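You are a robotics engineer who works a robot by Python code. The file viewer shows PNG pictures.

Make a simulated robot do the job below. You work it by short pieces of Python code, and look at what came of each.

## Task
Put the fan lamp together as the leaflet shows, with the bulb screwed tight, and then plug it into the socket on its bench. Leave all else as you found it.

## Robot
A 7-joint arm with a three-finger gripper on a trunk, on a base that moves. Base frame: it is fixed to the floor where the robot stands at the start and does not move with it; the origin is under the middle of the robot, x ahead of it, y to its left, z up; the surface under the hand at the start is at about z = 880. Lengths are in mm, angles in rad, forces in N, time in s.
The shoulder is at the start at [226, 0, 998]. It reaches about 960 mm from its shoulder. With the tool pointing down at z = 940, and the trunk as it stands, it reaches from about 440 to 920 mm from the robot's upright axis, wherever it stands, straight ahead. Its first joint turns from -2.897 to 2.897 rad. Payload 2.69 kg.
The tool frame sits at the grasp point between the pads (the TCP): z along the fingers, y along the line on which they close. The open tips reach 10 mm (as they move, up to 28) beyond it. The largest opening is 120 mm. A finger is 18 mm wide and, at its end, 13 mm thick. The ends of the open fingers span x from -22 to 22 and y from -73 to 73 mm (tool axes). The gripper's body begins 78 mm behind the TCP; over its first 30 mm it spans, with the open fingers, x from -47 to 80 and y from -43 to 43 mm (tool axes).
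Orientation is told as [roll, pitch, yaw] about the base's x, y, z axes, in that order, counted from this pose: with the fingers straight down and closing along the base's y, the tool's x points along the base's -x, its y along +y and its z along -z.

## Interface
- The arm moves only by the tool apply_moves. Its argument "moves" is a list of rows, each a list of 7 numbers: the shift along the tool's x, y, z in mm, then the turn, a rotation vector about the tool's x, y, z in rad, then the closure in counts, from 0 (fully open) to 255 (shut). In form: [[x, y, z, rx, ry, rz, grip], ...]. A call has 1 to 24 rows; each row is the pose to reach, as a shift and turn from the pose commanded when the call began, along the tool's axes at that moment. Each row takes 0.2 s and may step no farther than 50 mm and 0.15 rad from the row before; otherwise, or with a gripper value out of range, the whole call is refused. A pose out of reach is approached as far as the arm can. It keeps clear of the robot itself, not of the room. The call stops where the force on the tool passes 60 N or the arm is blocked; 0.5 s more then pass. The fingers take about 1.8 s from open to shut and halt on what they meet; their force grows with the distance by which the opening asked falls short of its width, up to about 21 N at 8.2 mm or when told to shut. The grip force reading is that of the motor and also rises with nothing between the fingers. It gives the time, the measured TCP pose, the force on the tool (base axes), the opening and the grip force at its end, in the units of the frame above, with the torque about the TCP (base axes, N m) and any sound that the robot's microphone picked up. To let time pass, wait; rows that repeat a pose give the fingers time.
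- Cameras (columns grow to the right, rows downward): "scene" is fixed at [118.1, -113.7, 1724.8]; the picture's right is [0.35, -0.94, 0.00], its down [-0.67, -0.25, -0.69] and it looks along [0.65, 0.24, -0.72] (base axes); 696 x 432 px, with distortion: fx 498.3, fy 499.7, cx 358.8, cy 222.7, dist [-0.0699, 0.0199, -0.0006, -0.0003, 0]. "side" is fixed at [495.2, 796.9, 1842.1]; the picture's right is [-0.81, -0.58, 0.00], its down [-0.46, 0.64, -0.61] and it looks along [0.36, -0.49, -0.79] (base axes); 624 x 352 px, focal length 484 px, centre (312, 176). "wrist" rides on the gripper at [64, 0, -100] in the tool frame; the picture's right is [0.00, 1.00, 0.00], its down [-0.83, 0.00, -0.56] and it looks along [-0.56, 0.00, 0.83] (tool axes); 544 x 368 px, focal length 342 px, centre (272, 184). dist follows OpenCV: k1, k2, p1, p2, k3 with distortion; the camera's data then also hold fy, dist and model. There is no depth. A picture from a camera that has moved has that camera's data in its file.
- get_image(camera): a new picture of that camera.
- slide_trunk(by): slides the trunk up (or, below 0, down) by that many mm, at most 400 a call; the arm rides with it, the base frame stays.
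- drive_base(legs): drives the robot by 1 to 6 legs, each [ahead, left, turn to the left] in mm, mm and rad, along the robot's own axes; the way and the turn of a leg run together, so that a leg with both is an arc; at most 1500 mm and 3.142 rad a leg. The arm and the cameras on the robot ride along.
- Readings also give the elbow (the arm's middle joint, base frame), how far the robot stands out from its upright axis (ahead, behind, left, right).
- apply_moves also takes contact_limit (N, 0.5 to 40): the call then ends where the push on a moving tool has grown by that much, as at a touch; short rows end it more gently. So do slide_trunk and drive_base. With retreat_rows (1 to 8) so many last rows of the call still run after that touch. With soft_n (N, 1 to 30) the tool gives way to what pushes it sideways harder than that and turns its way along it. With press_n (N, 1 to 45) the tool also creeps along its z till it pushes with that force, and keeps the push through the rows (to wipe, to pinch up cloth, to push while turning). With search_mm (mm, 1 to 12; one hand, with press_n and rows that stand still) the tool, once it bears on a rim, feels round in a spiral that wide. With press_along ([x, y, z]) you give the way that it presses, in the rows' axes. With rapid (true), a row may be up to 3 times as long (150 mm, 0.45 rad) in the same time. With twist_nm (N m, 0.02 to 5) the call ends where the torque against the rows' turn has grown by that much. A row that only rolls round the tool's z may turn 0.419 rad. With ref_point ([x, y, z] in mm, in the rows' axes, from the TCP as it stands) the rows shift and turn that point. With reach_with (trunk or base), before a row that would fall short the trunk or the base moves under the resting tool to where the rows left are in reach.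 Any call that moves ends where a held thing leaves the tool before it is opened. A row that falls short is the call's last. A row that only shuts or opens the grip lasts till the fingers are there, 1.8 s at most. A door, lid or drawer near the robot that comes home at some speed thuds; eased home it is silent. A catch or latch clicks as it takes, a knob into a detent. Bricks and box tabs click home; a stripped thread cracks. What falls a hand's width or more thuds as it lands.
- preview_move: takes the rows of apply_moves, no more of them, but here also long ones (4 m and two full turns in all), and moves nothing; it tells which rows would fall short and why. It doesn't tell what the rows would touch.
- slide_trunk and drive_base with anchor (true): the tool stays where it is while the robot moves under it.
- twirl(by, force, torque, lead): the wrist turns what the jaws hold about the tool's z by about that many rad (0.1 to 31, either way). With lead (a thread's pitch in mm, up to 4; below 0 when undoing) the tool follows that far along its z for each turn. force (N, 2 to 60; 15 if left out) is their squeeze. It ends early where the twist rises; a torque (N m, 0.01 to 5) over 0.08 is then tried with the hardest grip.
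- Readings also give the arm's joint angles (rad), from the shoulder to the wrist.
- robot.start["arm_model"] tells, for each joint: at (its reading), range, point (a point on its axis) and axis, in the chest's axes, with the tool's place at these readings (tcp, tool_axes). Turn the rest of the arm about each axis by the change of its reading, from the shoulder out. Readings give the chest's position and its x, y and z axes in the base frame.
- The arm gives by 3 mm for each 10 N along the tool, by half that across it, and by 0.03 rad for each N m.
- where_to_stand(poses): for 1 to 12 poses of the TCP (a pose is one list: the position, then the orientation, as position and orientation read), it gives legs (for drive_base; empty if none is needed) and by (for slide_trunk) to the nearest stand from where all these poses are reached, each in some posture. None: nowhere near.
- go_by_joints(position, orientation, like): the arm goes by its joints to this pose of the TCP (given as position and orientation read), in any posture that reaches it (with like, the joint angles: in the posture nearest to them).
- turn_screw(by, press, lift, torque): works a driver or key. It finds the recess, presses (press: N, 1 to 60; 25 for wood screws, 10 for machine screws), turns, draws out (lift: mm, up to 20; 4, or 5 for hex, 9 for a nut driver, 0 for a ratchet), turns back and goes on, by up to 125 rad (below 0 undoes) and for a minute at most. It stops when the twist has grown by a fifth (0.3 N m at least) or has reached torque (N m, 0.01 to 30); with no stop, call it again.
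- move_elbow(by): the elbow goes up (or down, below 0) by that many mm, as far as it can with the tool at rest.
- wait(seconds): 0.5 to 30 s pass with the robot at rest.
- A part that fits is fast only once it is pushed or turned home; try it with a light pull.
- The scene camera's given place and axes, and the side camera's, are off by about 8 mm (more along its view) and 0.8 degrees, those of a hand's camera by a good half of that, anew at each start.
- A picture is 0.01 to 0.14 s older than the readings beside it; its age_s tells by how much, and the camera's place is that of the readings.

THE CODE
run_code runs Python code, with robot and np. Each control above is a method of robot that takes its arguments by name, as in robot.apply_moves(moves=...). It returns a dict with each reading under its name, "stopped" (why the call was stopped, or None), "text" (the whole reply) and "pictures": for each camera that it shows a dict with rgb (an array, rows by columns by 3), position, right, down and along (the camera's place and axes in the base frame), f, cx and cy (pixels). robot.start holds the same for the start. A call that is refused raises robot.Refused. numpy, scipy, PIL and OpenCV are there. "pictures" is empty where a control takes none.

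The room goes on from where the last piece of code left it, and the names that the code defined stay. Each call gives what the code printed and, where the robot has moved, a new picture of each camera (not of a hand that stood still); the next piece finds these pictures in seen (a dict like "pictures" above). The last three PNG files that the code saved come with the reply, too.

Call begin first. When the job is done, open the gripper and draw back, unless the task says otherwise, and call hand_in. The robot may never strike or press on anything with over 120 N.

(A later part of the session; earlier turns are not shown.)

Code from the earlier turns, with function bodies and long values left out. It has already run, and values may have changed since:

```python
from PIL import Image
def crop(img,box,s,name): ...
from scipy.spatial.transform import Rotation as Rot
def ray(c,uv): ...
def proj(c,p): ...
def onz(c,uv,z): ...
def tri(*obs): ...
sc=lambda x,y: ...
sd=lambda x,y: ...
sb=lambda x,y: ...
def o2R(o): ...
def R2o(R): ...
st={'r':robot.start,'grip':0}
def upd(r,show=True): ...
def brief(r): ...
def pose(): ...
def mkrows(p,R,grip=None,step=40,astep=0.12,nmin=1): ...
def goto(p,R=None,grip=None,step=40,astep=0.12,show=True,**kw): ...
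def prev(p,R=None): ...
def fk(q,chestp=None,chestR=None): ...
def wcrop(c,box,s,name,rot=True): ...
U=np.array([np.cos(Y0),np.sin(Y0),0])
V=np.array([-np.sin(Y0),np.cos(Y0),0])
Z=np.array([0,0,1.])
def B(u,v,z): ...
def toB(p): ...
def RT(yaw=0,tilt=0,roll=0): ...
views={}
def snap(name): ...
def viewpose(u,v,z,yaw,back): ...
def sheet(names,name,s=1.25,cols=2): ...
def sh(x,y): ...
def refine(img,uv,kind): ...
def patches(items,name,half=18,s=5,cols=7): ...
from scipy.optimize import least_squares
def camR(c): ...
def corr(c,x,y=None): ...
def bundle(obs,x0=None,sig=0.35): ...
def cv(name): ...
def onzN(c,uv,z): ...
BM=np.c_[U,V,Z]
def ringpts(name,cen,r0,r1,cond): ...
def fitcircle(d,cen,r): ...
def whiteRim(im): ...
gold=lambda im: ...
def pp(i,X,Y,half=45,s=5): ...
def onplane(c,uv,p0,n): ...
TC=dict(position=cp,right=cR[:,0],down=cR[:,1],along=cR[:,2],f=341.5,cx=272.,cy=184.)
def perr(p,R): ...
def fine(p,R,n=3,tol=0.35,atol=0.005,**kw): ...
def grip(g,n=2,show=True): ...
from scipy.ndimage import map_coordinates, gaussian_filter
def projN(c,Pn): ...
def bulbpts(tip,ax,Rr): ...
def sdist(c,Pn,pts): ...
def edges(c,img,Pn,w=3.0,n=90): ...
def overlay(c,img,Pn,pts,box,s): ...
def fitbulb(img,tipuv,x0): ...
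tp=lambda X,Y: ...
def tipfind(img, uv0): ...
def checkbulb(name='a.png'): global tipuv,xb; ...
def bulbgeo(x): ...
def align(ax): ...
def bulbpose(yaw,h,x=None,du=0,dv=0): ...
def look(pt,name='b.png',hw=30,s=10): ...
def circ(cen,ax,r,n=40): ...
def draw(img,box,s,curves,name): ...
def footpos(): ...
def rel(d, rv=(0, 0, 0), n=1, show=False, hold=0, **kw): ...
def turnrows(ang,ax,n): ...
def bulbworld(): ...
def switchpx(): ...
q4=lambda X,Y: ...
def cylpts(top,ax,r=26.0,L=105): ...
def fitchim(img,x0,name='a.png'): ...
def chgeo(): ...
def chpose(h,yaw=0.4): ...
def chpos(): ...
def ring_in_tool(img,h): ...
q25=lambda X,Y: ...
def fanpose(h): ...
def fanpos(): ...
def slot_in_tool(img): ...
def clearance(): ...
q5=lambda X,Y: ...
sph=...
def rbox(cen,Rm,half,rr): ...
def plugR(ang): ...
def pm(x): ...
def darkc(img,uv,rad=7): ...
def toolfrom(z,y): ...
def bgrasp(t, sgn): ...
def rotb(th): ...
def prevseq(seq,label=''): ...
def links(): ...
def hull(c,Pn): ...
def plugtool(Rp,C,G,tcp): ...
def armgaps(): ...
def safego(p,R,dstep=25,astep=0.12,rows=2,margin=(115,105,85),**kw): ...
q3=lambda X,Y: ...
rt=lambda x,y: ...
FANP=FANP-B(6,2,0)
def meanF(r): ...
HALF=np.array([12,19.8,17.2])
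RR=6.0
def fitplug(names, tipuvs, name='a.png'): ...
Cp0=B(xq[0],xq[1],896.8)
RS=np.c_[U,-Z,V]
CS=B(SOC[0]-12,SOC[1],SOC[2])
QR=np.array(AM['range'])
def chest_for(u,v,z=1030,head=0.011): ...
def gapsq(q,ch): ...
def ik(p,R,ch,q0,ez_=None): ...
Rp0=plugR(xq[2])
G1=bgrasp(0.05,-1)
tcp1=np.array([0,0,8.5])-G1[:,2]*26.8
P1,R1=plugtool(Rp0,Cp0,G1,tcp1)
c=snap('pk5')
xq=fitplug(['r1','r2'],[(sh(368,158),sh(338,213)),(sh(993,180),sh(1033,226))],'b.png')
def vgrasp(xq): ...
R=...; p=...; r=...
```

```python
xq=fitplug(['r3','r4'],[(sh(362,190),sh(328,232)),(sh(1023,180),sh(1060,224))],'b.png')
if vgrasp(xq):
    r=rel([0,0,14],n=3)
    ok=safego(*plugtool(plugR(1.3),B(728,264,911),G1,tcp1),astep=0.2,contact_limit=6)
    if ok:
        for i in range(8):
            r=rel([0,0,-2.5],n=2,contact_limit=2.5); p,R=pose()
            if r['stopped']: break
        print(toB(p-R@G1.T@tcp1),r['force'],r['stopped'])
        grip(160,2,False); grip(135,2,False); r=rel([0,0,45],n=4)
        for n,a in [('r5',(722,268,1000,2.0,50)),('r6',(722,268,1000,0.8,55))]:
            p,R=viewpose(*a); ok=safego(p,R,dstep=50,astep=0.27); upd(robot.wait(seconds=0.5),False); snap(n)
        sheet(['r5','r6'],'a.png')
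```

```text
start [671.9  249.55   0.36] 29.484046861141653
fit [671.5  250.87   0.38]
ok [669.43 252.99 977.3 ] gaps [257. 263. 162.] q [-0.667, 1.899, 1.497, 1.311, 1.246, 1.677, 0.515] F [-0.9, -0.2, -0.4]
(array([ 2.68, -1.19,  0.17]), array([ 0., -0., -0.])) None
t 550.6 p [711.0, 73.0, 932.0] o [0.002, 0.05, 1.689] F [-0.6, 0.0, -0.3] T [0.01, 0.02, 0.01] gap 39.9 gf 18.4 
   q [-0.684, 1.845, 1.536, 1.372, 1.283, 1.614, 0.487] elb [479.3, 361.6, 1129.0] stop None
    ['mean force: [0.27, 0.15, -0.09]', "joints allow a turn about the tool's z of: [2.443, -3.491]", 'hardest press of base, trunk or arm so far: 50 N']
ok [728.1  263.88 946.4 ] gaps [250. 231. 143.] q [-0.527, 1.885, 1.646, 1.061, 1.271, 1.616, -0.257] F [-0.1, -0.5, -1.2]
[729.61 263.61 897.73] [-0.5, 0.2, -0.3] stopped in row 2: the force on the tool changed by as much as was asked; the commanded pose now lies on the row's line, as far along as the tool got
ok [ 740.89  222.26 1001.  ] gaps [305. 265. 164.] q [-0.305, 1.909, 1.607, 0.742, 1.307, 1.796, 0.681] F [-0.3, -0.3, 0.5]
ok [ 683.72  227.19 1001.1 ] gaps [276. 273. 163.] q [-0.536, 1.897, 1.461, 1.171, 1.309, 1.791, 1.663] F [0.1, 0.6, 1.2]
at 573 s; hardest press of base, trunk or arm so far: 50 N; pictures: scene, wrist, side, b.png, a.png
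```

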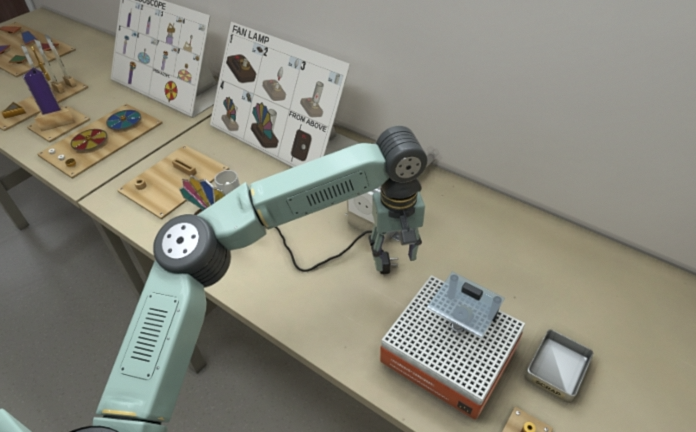

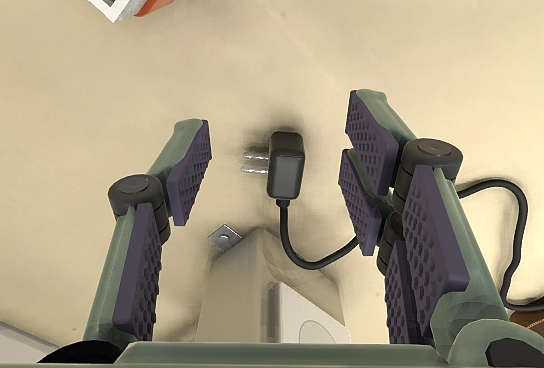

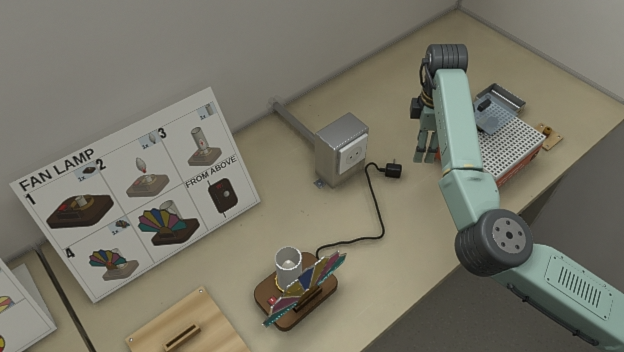

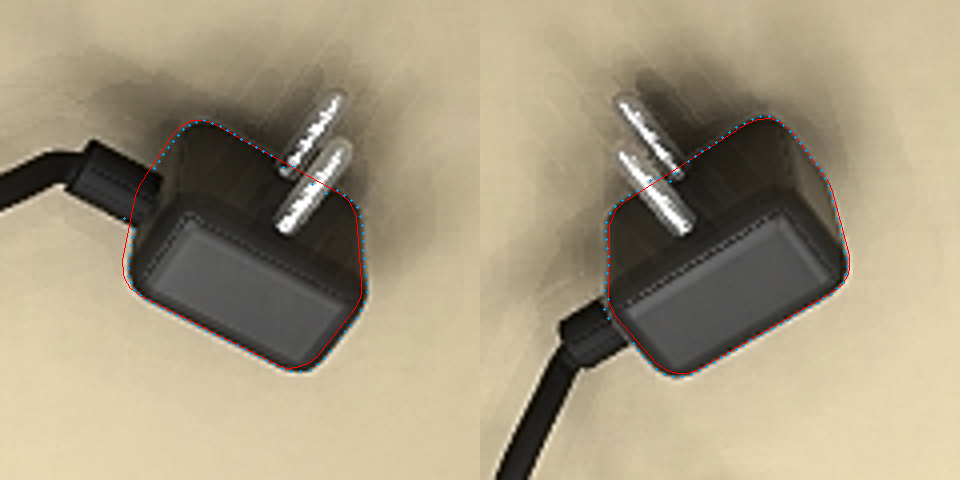

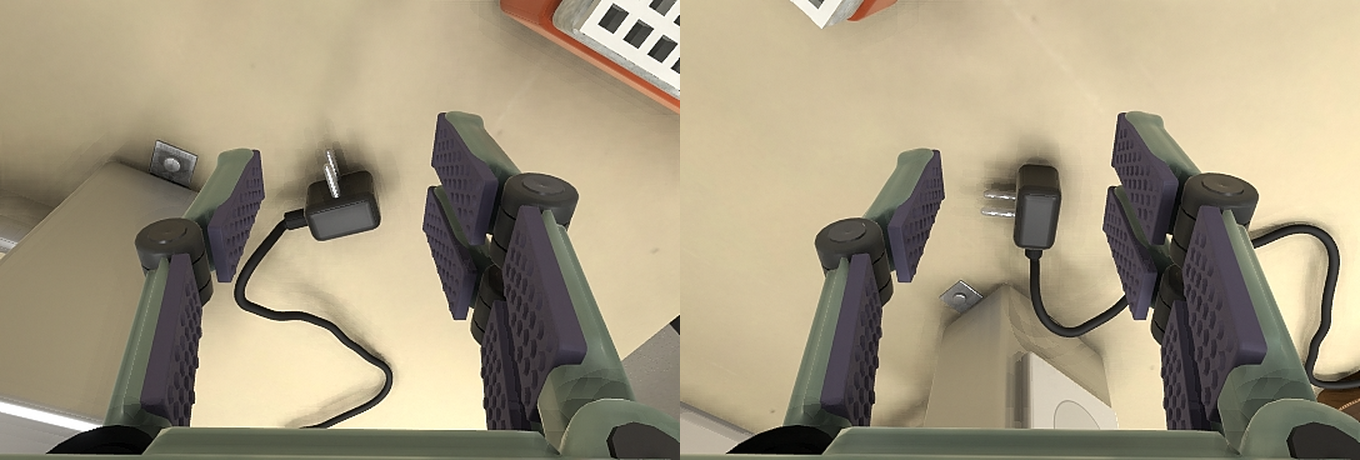

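```python
xq=fitplug(['r5','r6'],[(sh(326,164),sh(345,218)),(sh(980,212),sh(1036,217))],'b.png')
T2=np.radians(72); G2=bgrasp(T2,-1); tip2=np.array([3.0,0,14.3]); tcp2=tip2-G2[:,2]*28.3
def waypts():
    pk=plugtool(plugR(xq[2]),B(xq[0],xq[1],896.8),G2,tcp2); sk=plugtool(RS,CS,G2,tcp2)
    mid=plugtool(plugR(1.25),B(700,300,960),G2,tcp2)
    return pk,sk,[(pk[0]+[0,0,110],plugR(xq[2])@bgrasp(0.3,-1)),(pk[0]+[0,0,70],pk[1]),pk,(pk[0]+[0,0,50],pk[1]),mid,(sk[0]-U*50-V*20,sk[1]),sk]
pk,sk,WP=waypts()
for (u,v,h) in [(-146,150,0.011),(-180,100,0.25)]:
  ch=chest_for(u,v,1025,h)
  for ezz in (1080,1170):
    q=np.array([-1.0,1.9,1.5,1.4,1.1,1.5,0.3]); last=None; print('stand',u,v,h,'elbow z',ezz)
    for p,R in WP:
        mn=9;gm=np.array([999,999,999.])
        if last is None: q,e=ik(p,R,ch,q,ezz); mn=abs(q[5]); gm=gapsq(q,ch)
        else:
            rv=Rot.from_matrix(last[1].T@R).as_rotvec()
            for s_ in np.linspace(0,1,7)[1:]:
                q,e=ik(last[0]+(p-last[0])*s_,last[1]@Rot.from_rotvec(rv*s_).as_matrix(),ch,q,ezz); mn=min(mn,abs(q[5])); gm=np.minimum(gm,gapsq(q,ch))
        last=(p,R); print('  ',q,round(e,1),'in' if ((q>QR[:,0])&(q<QR[:,1])).all() else 'OUT','minq6 %.2f'%mn,gm)
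```

```text
start [715.35 271.31   0.81] 30.230085443244494
fit [716.64 273.53   0.73]
stand -146 150 0.011 elbow z 1080
   [-0.82  1.67  1.04  1.12  1.55  1.83  0.5 ] 0.0 in minq6 1.83 [253. 227. 273.]
   [-1.34  1.73  1.64  1.55  0.26  0.69  1.28] 0.0 in minq6 0.69 [130. 183. 293.]
   [-1.31  1.75  1.84  1.55 -0.02  0.63  1.59] 0.0 in minq6 0.63 [ 97. 113. 304.]
   [-1.33  1.74  1.7   1.55  0.19  0.67  1.36] 0.0 in minq6 0.64 [100. 121. 304.]
   [-1.52  1.73  1.59  2.    1.96  0.27 -0.55] 0.0 in minq6 0.23 [138. 165. 233.]
   [-1.55  1.75  1.82  1.89 -1.59  0.29  1.5 ] 0.0 in minq6 0.06 [138. 100. 249.]
   [-1.42  1.75  1.85  1.69 -1.38  0.31  1.25] 0.0 in minq6 0.29 [104. 100. 295.]
stand -146 150 0.011 elbow z 1170
   [-0.91  1.98  1.54  1.12  1.04  1.52  0.59] 0.0 in minq6 1.52 [292. 319. 301.]
   [-1.27  2.02  1.97  1.55 -0.41  0.71  1.75] 0.0 in minq6 0.71 [130. 183. 303.]
   [-1.15  2.04  2.23  1.55 -0.73  0.76  2.07] 0.0 in minq6 0.71 [ 97. 113. 304.]
   [-1.24  2.03  2.04  1.55 -0.5   0.71  1.84] 0.0 in minq6 0.71 [100. 121. 304.]
   [-1.49  2.01  1.78  2.    0.18 -0.08  1.04] 0.0 in minq6 0.08 [138. 165. 233.]
   [-1.43  2.03  2.08  1.89  1.39 -0.6  -1.71] 0.0 in minq6 0.12 [138. 100. 249.]
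   [-1.27  2.04  2.19  1.69  1.45 -0.64 -1.87] 0.0 in minq6 0.60 [104. 100. 295.]
stand -180 100 0.25 elbow z 1080
   [-0.41  1.67  0.93  0.87  1.74  1.88  0.63] 0.0 in minq6 1.88 [272. 228. 251.]
   [-0.98  1.73  1.67  1.4   0.23  0.72  1.3 ] 0.0 in minq6 0.72 [130. 183. 282.]
   [-0.94  1.75  1.88  1.4  -0.07  0.67  1.61] 0.0 in minq6 0.67 [ 97. 113. 304.]
   [-0.97  1.74  1.73  1.4   0.15  0.7   1.38] 0.0 in minq6 0.67 [100. 121. 304.]
   [-1.17  1.73  1.61  1.88  1.92  0.27 -0.51] 0.0 in minq6 0.23 [138. 165. 233.]
   [-1.2   1.75  1.84  1.77 -1.59  0.3   1.47] 0.0 in minq6 0.07 [138. 100. 249.]
   [-1.06  1.75  1.88  1.55 -1.35  0.33  1.18] 0.0 in minq6 0.30 [104. 100. 295.]
stand -180 100 0.25 elbow z 1170
   [-0.5   1.99  1.67  0.87  0.99  1.54  0.7 ] 0.0 in minq6 1.54 [292. 321. 292.]
   [-0.88  2.03  2.07  1.4  -0.49  0.76  1.76] 0.0 in minq6 0.76 [130. 183. 303.]
   [-0.75  2.05  2.37  1.4  -0.84  0.83  2.08] 0.0 in minq6 0.77 [ 97. 113. 302.]
   [-0.85  2.04  2.15  1.4  -0.59  0.77  1.85] 0.0 in minq6 0.77 [100. 121. 303.]
   [-1.13  2.01  1.83  1.88  0.32 -0.07  0.87] 0.0 in minq6 0.07 [138. 165. 233.]
   [-1.06  2.04  2.14  1.77  1.36 -0.61 -1.76] 0.0 in minq6 0.13 [138. 100. 249.]
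   [-0.89  2.05  2.29  1.55  1.42 -0.66 -1.94] 0.0 in minq6 0.62 [104. 100. 295.]
at 573 s; hardest press of base, trunk or arm so far: 50 N; pictures: b.png
```

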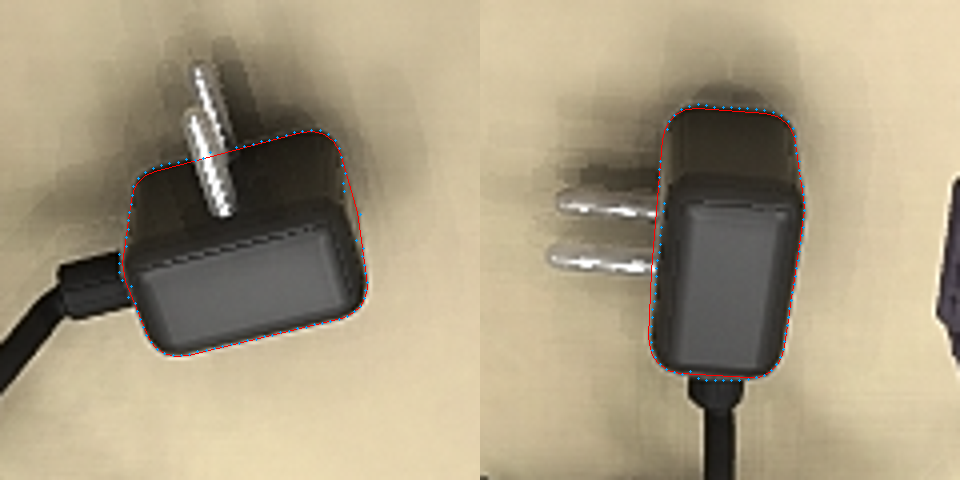

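```python
ok=safego(B(660,290,1040),RT(2.2,0),dstep=40,astep=0.27)
r=upd(robot.drive_base(legs=[[-20,-165,0],[0,0,0.22]],anchor=True)); print(toB(np.array([*r['robot x, y, heading'][:2],0])),r['robot x, y, heading'],toB(pose()[0])); links()
st['grip']=120
ok=safego(pk[0]+[0,0,110],plugR(xq[2])@bgrasp(0.35,-1),dstep=30,astep=0.15); links()
if ok: ok=safego(pk[0]+[0,0,95],pk[1],astep=0.1,margin=(135,130,120)); links()
upd(robot.wait(seconds=0.5),False); snap('lo1'); look(B(570,480,1000),'a.png',hw=100,s=3)
```

```text
ok [ 660.47  288.37 1041.1 ] gaps [299. 317. 230.] q [-0.682, 2.025, 1.506, 1.211, 1.164, 1.785, 0.354] F [-0.5, 0.3, -0.9]
t 583.5 p [712.3, 109.9, 1042.4] o [-0.004, -0.005, 1.939] F [0.1, 0.1, 0.4] T [-0.04, 0.0, 0.03] gap 56.7 gf 0.0 
   q [-0.522, 1.986, 1.532, 0.995, 1.241, 1.824, 0.641] elb [402.9, 268.0, 1175.0] stop None
    ['hardest press of base, trunk or arm so far: 50 N']
[-162.52  112.84    0.  ] [-128.2, 150.7, -0.041] [ 660.4   288.66 1042.4 ]
elbow [ 321.  360. 1174.] wrist [ 660.  288. 1276.] clear 334
ok [ 699.65  289.65 1029.2 ] gaps [286. 294. 242.] q [-0.635, 1.874, 1.408, 1.042, 1.185, 1.569, 0.581] F [-0.6, -0.6, 0.1]
elbow [ 305.  398. 1141.] wrist [ 647.  351. 1250.] clear 286
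ok [ 700.05  290.48 1013.7 ] gaps [144. 150. 256.] q [-0.974, 1.328, 1.131, 1.48, 1.08, 0.974, 0.759] F [0.3, -0.3, -0.6]
elbow [214. 480. 956.] wrist [ 550.  457. 1087.] clear 144
at 594 s; hardest press of base, trunk or arm so far: 50 N; pictures: scene, wrist, side, a.png
```

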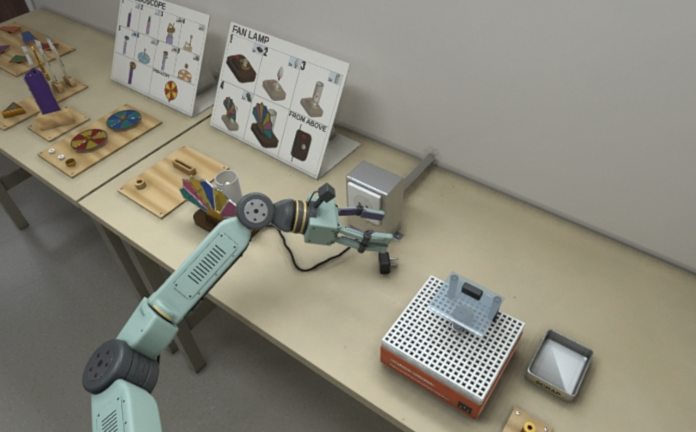

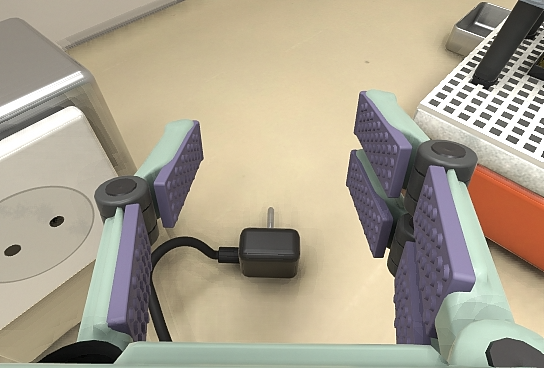

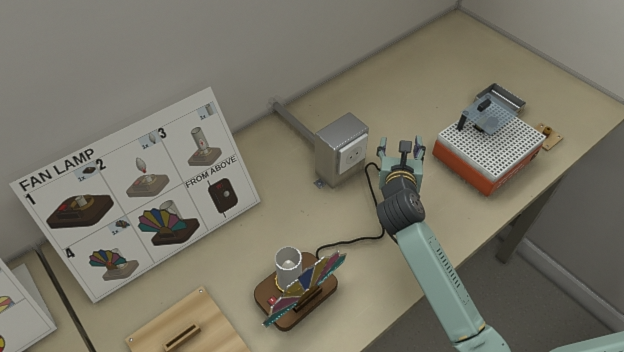

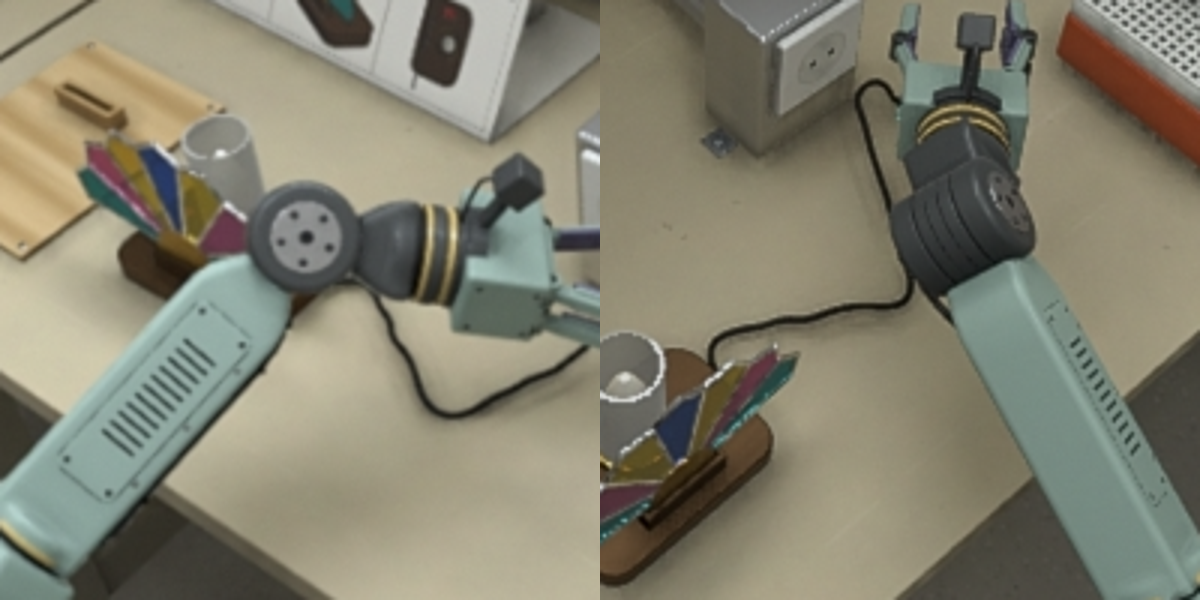

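```python
r=upd(robot.move_elbow(by=190),False); links(); print(r['joint angles'])
def refit(names,xq,name='b.png'):
    x=np.array(xq,float); f=lambda x:rbox(B(x[0],x[1],896.8),plugR(x[2]),HALF,RR)
    for it in range(4):
        E={n:edges(cv(n),views[n]['rgb'],f(x),6 if it==0 else 2.5) for n in names}
        s=least_squares(lambda x:np.concatenate([sdist(cv(n),f(x),E[n]) for n in names]+[[(x[2]-xq[2])*100]]),x,loss='cauchy',f_scale=0.5,x_scale=[1,1,.03]); x=s.x
    print('fit',x); o_=Image.new('RGB',(560*len(names),560))
    for k,n in enumerate(names):
        uv=proj(cv(n),B(x[0],x[1],897)).astype(int); o_.paste(overlay(cv(n),views[n]['rgb'],f(x),E[n],(uv[0]-70,uv[1]-70,uv[0]+70,uv[1]+70),4),(560*k,0))
    o_.save(name); return x
xq=refit(['lo1'],xq); pk,sk,WP=waypts()
ok=safego(pk[0]+[0,0,32],pk[1],dstep=16,margin=(92,105,120),contact_limit=4); links()
upd(robot.wait(seconds=0.5),False); snap('lo2'); xq=refit(['lo1','lo2'],xq); look(B(600,430,960),'a.png',hw=100,s=3)
```

```text
elbow [ 195.  476. 1143.] wrist [ 552.  456. 1087.] clear 145
[-1.031, 1.92, 1.81, 1.48, -0.101, 0.679, 1.471]
fit [718.76 272.81   0.72]
ok [703.74 290.63 954.2 ] gaps [110. 124. 254.] q [-1.012, 1.81, 1.85, 1.466, -0.073, 0.663, 1.566] F [1.0, 0.1, 0.1]
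elbow [ 205.  484. 1103.] wrist [ 557.  460. 1026.] clear 110
fit [718.78 272.76   0.72]
at 601 s; hardest press of base, trunk or arm so far: 50 N; pictures: scene, wrist, side, b.png, a.png
```

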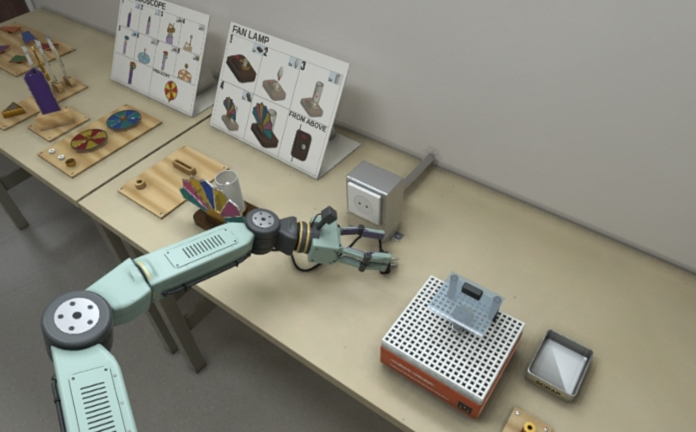

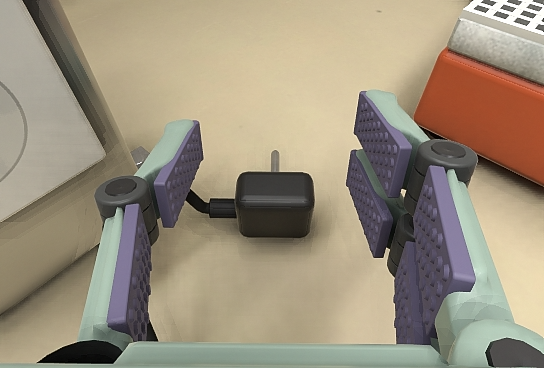

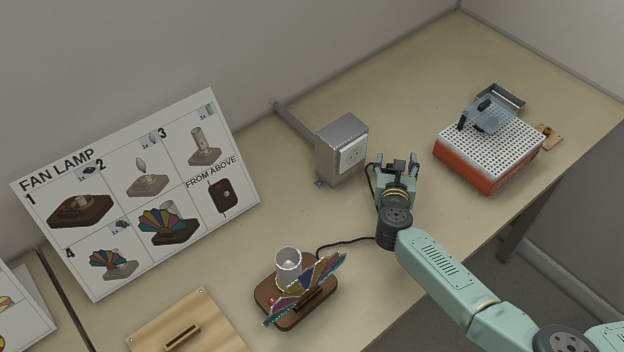

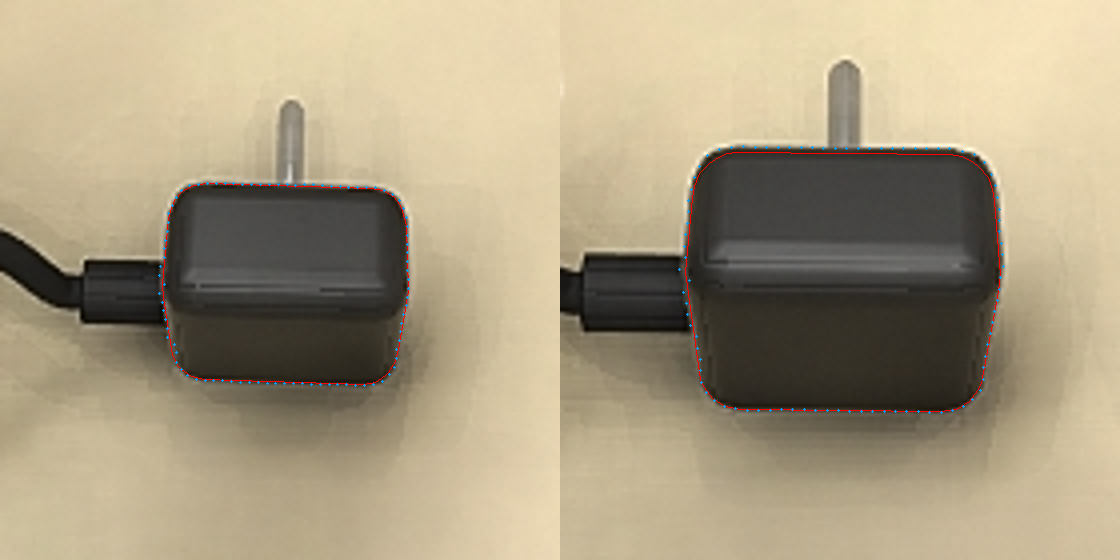

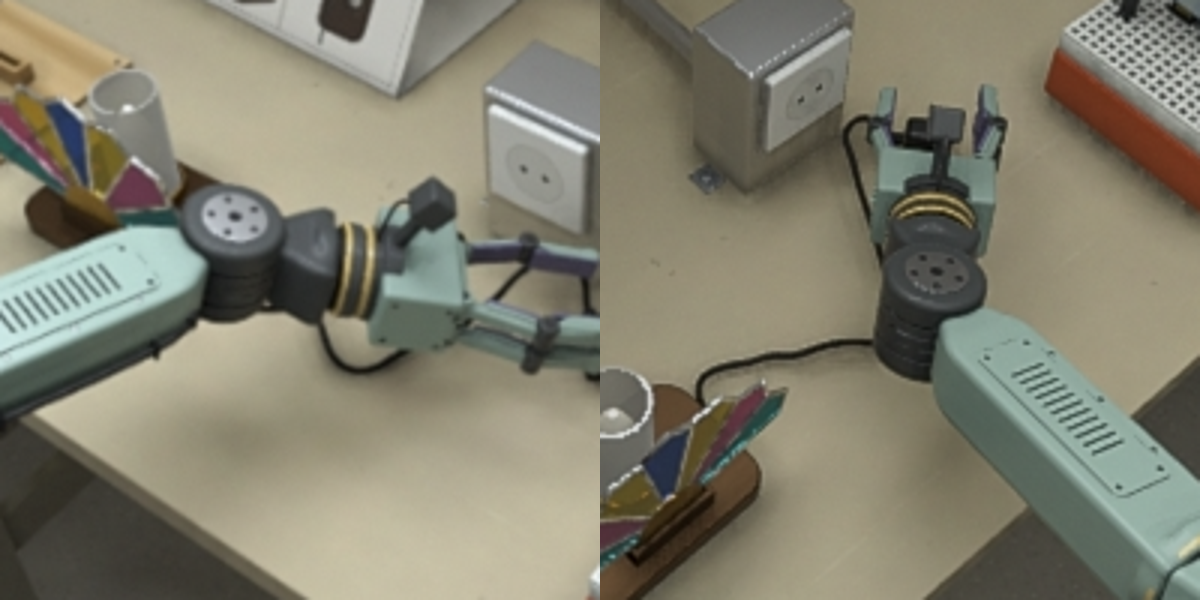

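```python
pk,sk,WP=waypts()
grip(138,2,False)
ok=safego(pk[0]+[0,0,8],pk[1],dstep=9,margin=(90,100,120),contact_limit=3)
if ok:
    e,a=perr(*pk); r=rel([0.6*e[0],0.6*e[1],e[2]+0.5],n=4,contact_limit=2.5,show=True); print(perr(*pk))
upd(robot.wait(seconds=0.5)); c=snap('lo3'); links()
draw(c['rgb'],(150,60,410,260),4,[(hull(cv('lo3'),rbox(B(xq[0],xq[1],896.8),plugR(xq[2]),HALF,RR)),'red')],'b.png'); look(B(715,275,900),'a.png',hw=30,s=10)
```

```text
HALT at step 3 of 3 [ 98.  98. 254.]
t 604.1 p [752.9, 101.1, 927.0] o [0.004, 1.257, 2.035] F [0.5, 0.1, 0.0] T [0.05, -0.02, 0.01] gap 54.8 gf 0.1 
   q [-1.012, 1.761, 1.861, 1.468, -0.049, 0.649, 1.592] elb [318.8, 418.6, 1085.9] stop None
    ["joints allow a turn about the tool's z of: [2.094, -5.061]", 'hardest press of base, trunk or arm so far: 50 N']
t 604.6 p [752.9, 101.0, 927.0] o [0.004, 1.257, 2.035] F [-0.5, 0.2, 0.5] T [0.03, -0.01, 0.02] gap 54.8 gf 0.1 
   q [-1.012, 1.761, 1.861, 1.468, -0.049, 0.649, 1.592] elb [323.8, 419.3, 1082.4] stop None
    ['mean force: [0.37, -0.14, 0.23]', 'hardest press of base, trunk or arm so far: 50 N']
elbow [ 206.  487. 1086.] wrist [ 556.  459. 1000.] clear 98
at 605 s; hardest press of base, trunk or arm so far: 50 N; pictures: scene, wrist, side, b.png, a.png
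```

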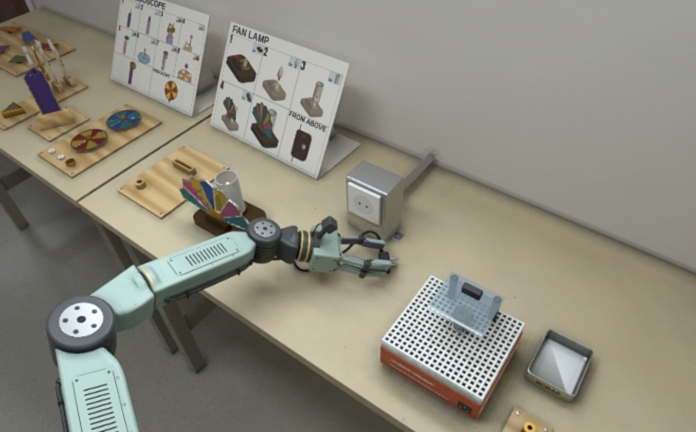

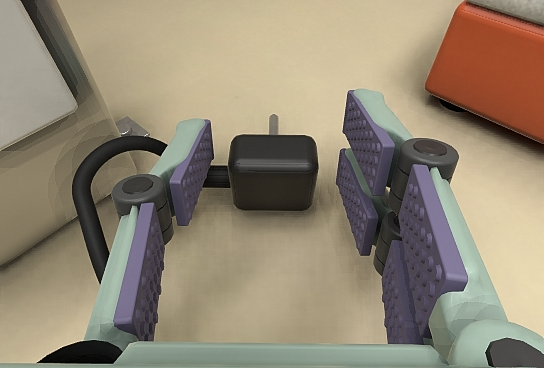

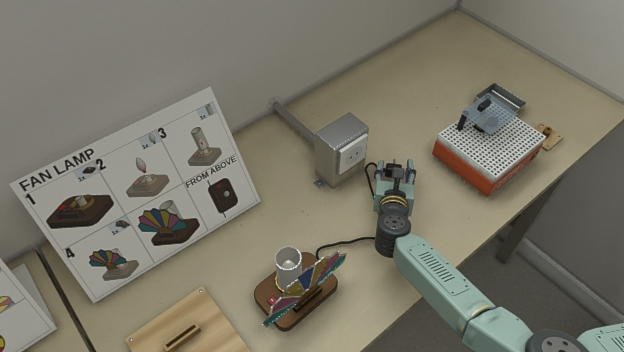

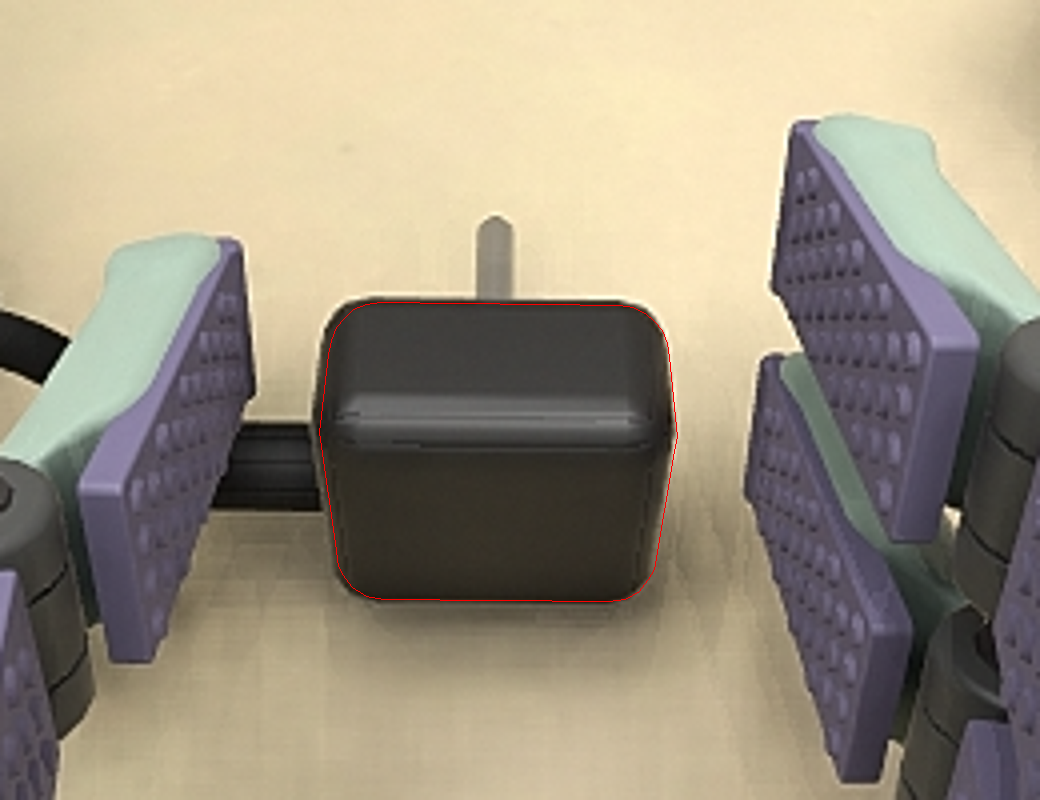

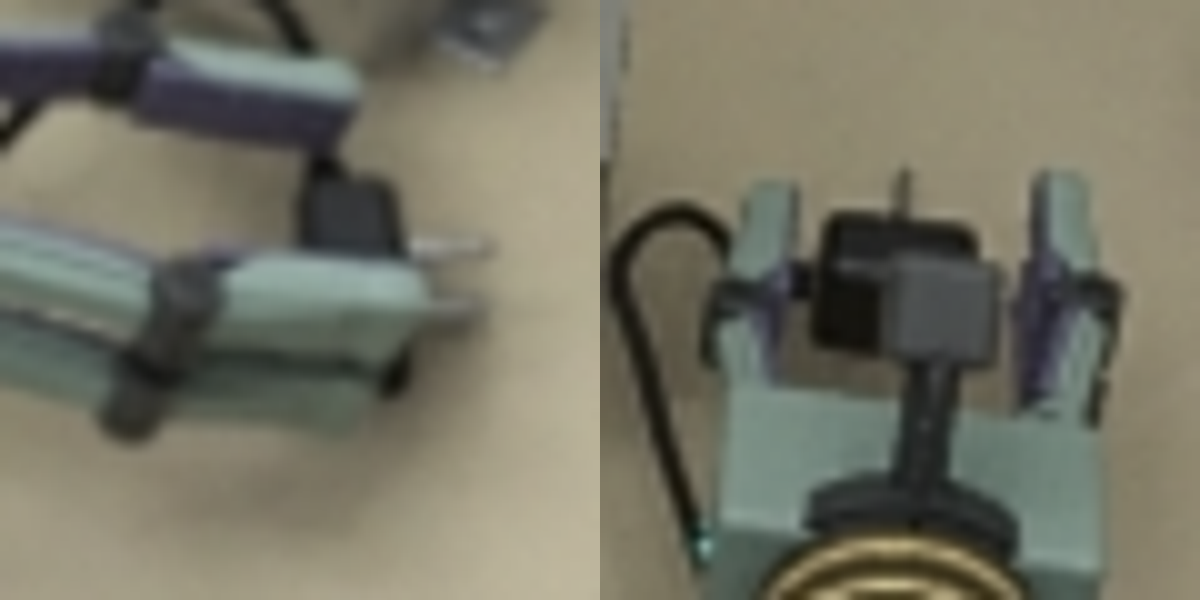

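```python
bB=toB(plugR(xq[2])[:,1]); e,a=perr(*pk); print(e)
r=rel(np.r_[bB[:2]*1.0,e[2]-1.0],n=6,contact_limit=2.0,show=True); print(perr(*pk))
grip(162,2); grip(180,3); grip(200,2)
c=snap('lo4'); draw(c['rgb'],(150,60,410,260),4,[(hull(cv('lo4'),rbox(B(xq[0],xq[1],896.8),plugR(xq[2]),HALF,RR)),'red')],'b.png'); look(B(715,275,900),'a.png',hw=30,s=10)
```

```text
[ 1.13  0.32 -7.15]
t 606.1 p [753.3, 100.9, 918.9] o [0.004, 1.257, 2.035] F [-0.1, -0.2, 0.6] T [0.01, -0.01, 0.01] gap 54.8 gf 0.0 
   q [-1.005, 1.745, 1.864, 1.459, -0.042, 0.648, 1.6] elb [324.2, 416.4, 1082.1] stop None
    ["joints allow a turn about the tool's z of: [2.094, -5.236]", 'hardest press of base, trunk or arm so far: 50 N']
(array([0.72, 0.31, 0.95]), array([ 0., -0., -0.]))
t 606.9 p [753.2, 101.0, 919.2] o [0.002, 1.257, 2.033] F [-0.9, 0.2, 0.4] T [-0.01, -0.01, 0.03] gap 43.9 gf 0.0 
   q [-1.007, 1.745, 1.864, 1.459, -0.042, 0.648, 1.6] elb [323.3, 416.6, 1078.4] stop None
    ['mean force: [0.18, 0.24, 0.45]', "joints allow a turn about the tool's z of: [2.094, -5.236]", 'hardest press of base, trunk or arm so far: 50 N']
t 608.1 p [753.2, 101.0, 919.3] o [-0.001, 1.256, 2.029] F [0.2, -0.3, 0.7] T [-0.01, 0.0, 0.03] gap 40.1 gf 9.8 
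   q [-1.007, 1.745, 1.864, 1.461, -0.042, 0.648, 1.6] elb [323.3, 416.6, 1078.4] stop None
    ['mean force: [-0.26, 0.04, 0.18]', "joints allow a turn about the tool's z of: [2.094, -5.236]", 'hardest press of base, trunk or arm so far: 50 N']
t 608.9 p [753.2, 101.0, 919.3] o [-0.001, 1.256, 2.029] F [-0.5, 1.0, 0.5] T [0.02, 0.01, -0.03] gap 40.1 gf 20.3 
   q [-1.007, 1.745, 1.864, 1.461, -0.042, 0.648, 1.6] elb [323.3, 416.6, 1078.4] stop None
    ['mean force: [0.03, 0.32, 0.19]', "joints allow a turn about the tool's z of: [2.094, -5.236]", 'hardest press of base, trunk or arm so far: 50 N']
at 609 s; hardest press of base, trunk or arm so far: 50 N; pictures: scene, wrist, side, b.png, a.png
```

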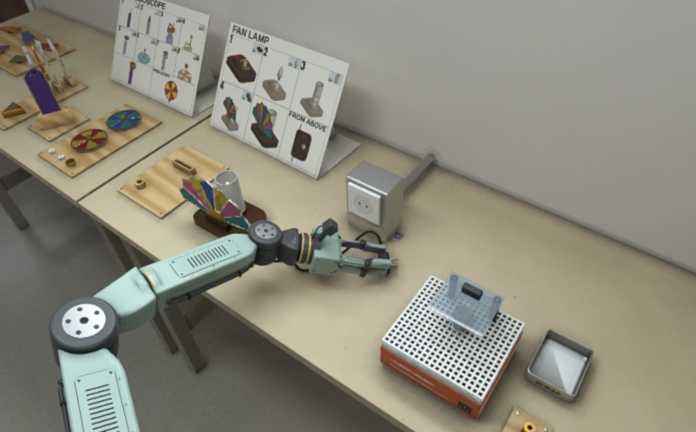

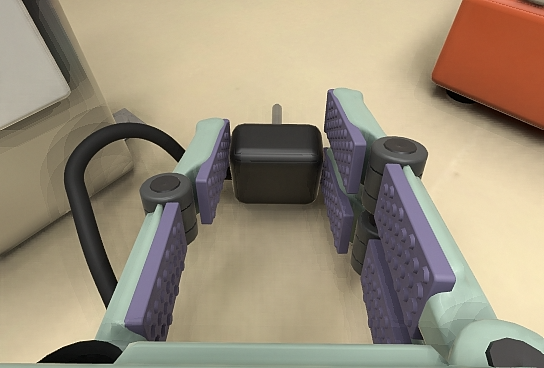

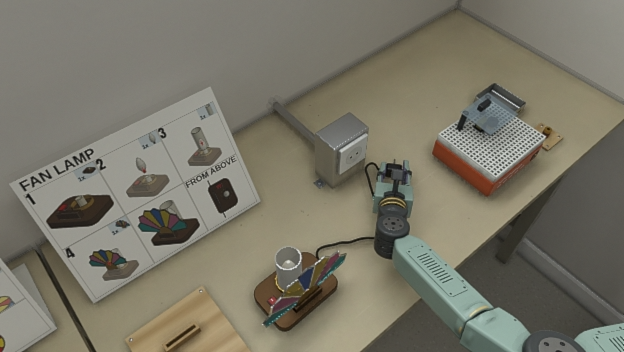

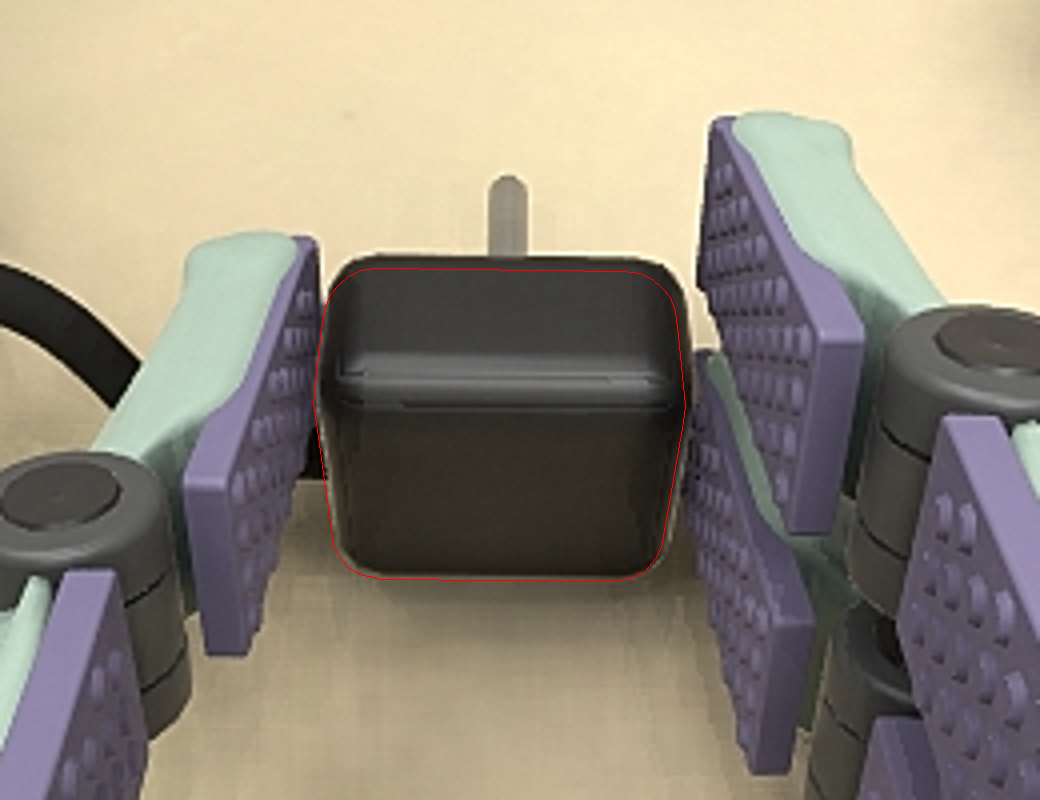

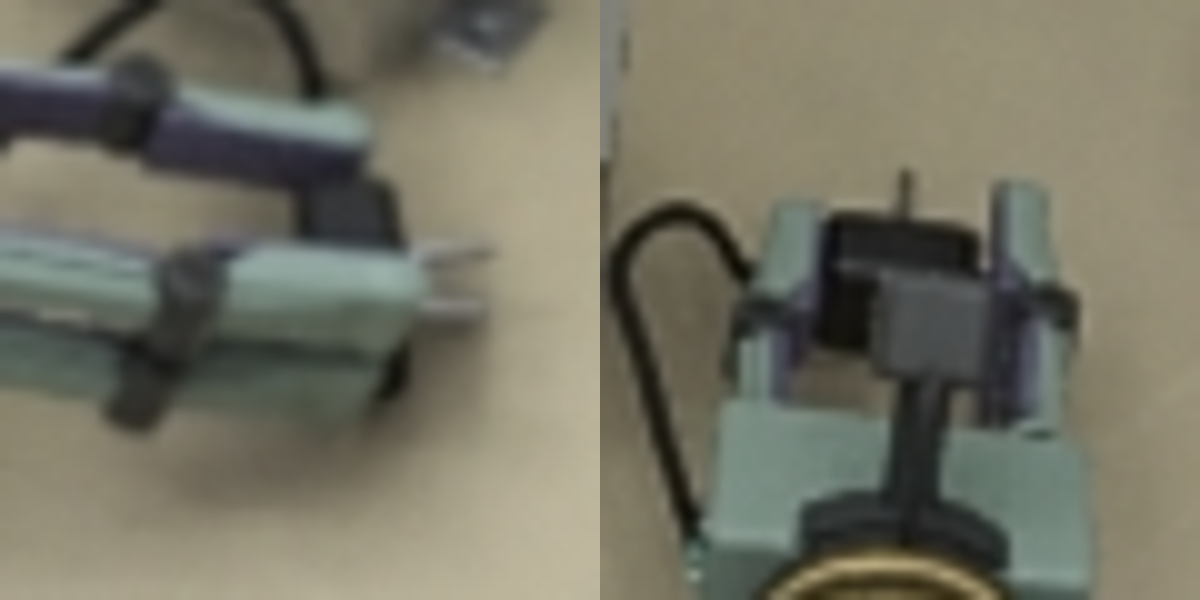

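```python
p,R=pose(); yb=-R[:,1].copy(); yb[2]=0; yb/=np.linalg.norm(yb); Rw=np.c_[np.cross(yb,Z),yb,Z]
Rtp=R.T@Rw; print('plug axes in tool\n',Rtp.T*100)
ctp=R.T@(B(xq[0],xq[1],896.8)-p); print('centre in tool by readings',ctp)
def fitinhand(img,c0,name=None):
    x=np.array(c0,float); f=lambda x:rbox(x,Rtp,HALF,5.0)
    for it in range(3):
        E=edges(TC,img,f(x),4 if it==0 else 2)
        s=least_squares(lambda x:np.r_[sdist(TC,f(x),E),(x-c0)*1.0],x,loss='cauchy',f_scale=0.7); x=s.x
    if name: overlay(TC,img,f(x),E,(207,85,347,225),5).save(name)
    return x
def pintip(img):
    # apex of the visible pin: scan down its middle for the first strong edge
    im=gaussian_filter(img.astype(float),(0.5,0.5,0)); rows=slice(110,120)
    l=im[rows,262:292].mean(0); bg=(l[:4].mean(0)+l[-4:].mean(0))/2; w=np.linalg.norm(l-bg,axis=1); w=np.clip(w-0.3*w.max(),0,0.3*w.max()); cx=262+(w*np.arange(30)).sum()/w.sum()
    col=im[94:112,int(round(cx))-1:int(round(cx))+2].mean(1); g=np.linalg.norm(np.diff(col,axis=0),axis=1); i=g.argmax(); ww=g[max(i-1,0):i+2]
    return np.array([cx,94+.5+(ww*np.arange(max(i-1,0),i+2)[:len(ww)]).sum()/ww.sum()])
c1=fitinhand(views['lo4']['rgb'],ctp); print('fit',c1,pintip(views['lo4']['rgb']))
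r=rel([0,0,50],n=8,hold=3,show=True); snap('lo5'); c2=fitinhand(views['lo5']['rgb'],ctp,'b.png'); print('fit lifted',c2,pintip(views['lo5']['rgb']))
print('model apex',projN(TC,c2+Rtp@np.array([28.6,0,9.5])+sph*2.4)[:,1].min())
def handpose(Rp,C): 
    R=Rp@Rtp.T; return C-R@c2,R
BODY=np.array([[x,y,z] for x in(-47,47) for y in(-45,45) for z in(-78,-140)]+[[x,y,z] for x in(52,82) for y in(-16,16) for z in(-85,-120)]+[[x,y,z] for x in(-22,22) for y in(-45,45) for z in(-25,)]+[[x,y,28] for x in(-22,22) for y in(-33,33)]+[[55,0,-165]],float)
def bodygaps(p,R):
    q=BODY@R.T+p; qb=q@BM
    return np.array([np.linalg.norm(q[:,None]-FANP[None],axis=2).min(),(qb[:,2]-880).min(),np.linalg.norm(np.clip(np.abs(qb-[812,366,955])-[43,52,75],0,None),axis=1).min()]).round()
pre=handpose(RS,CS-U*60-V*15+Z*15)
ch=(np.array(st['r']['chest position']),np.array(st['r']['chest axes']).T); q=np.array(st['r']['joint angles']); p0,R_0=pose(); rv=Rot.from_matrix(R_0.T@pre[1]).as_rotvec()
for s_ in np.linspace(0,1,9):
    pi=p0+(pre[0]-p0)*s_; Ri=R_0@Rot.from_rotvec(rv*s_).as_matrix(); q,e=ik(pi,Ri,ch,q,1150); print(q,gapsq(q,ch),bodygaps(pi,Ri))
print('home',bodygaps(*handpose(RS,CS)),'20 out',bodygaps(*handpose(RS,CS-U*25)))
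```

```text
plug axes in tool
 [[  30.96    0.     95.09]
 [  -0.03 -100.      0.01]
 [  95.09   -0.03  -30.96]]
centre in tool by readings [-13.87  -0.77  30.06]
fit [-14.09   0.37  30.22] [276.5  103.38]
t 611.2 p [753.8, 99.7, 968.9] o [0.002, 1.257, 2.031] F [-1.4, 0.2, -1.5] T [0.01, 0.03, 0.01] gap 40.1 gf 20.2 
   q [-1.014, 1.834, 1.836, 1.468, -0.077, 0.67, 1.541] elb [318.7, 414.8, 1109.4] stop None
    ['mean force: [-0.19, 0.04, -0.9]', "joints allow a turn about the tool's z of: [2.094, -5.061]", 'hardest press of base, trunk or arm so far: 50 N']
fit lifted [-13.84   0.29  29.71] [276.5  103.39]
model apex 103.2350862584242
[-0.97  1.96  1.99  1.47 -0.38  0.7   1.74] [121. 162. 304.] [124.  59.  33.]
[-0.99  1.96  2.03  1.5  -0.56  0.7   1.71] [109. 146. 313.] [116.  57.  25.]
[-1.02  1.96  2.06  1.54 -0.73  0.7   1.68] [105. 133. 318.] [116.  48.  26.]
[-1.05  1.96  2.07  1.58 -0.89  0.69  1.63] [107. 121. 320.] [103.  42.  30.]
[-1.08  1.96  2.08  1.64 -1.05  0.67  1.58] [113. 112. 319.] [85. 40. 35.]
[-1.12  1.96  2.07  1.7  -1.2   0.63  1.54] [121. 107. 316.] [74. 42. 41.]
[-1.16  1.96  2.05  1.75 -1.37  0.59  1.5 ] [128. 105. 311.] [72. 47. 48.]
[-1.2   1.96  2.02  1.81 -1.54  0.54  1.47] [135. 108. 305.] [64. 56. 55.]
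[-1.24  1.96  1.97  1.86 -1.73  0.48  1.46] [139. 114. 300.] [57. 69. 63.]
home [54. 54.  3.] 20 out [49. 54. 28.]
at 611 s; hardest press of base, trunk or arm so far: 50 N; pictures: scene, wrist, side, b.png
```

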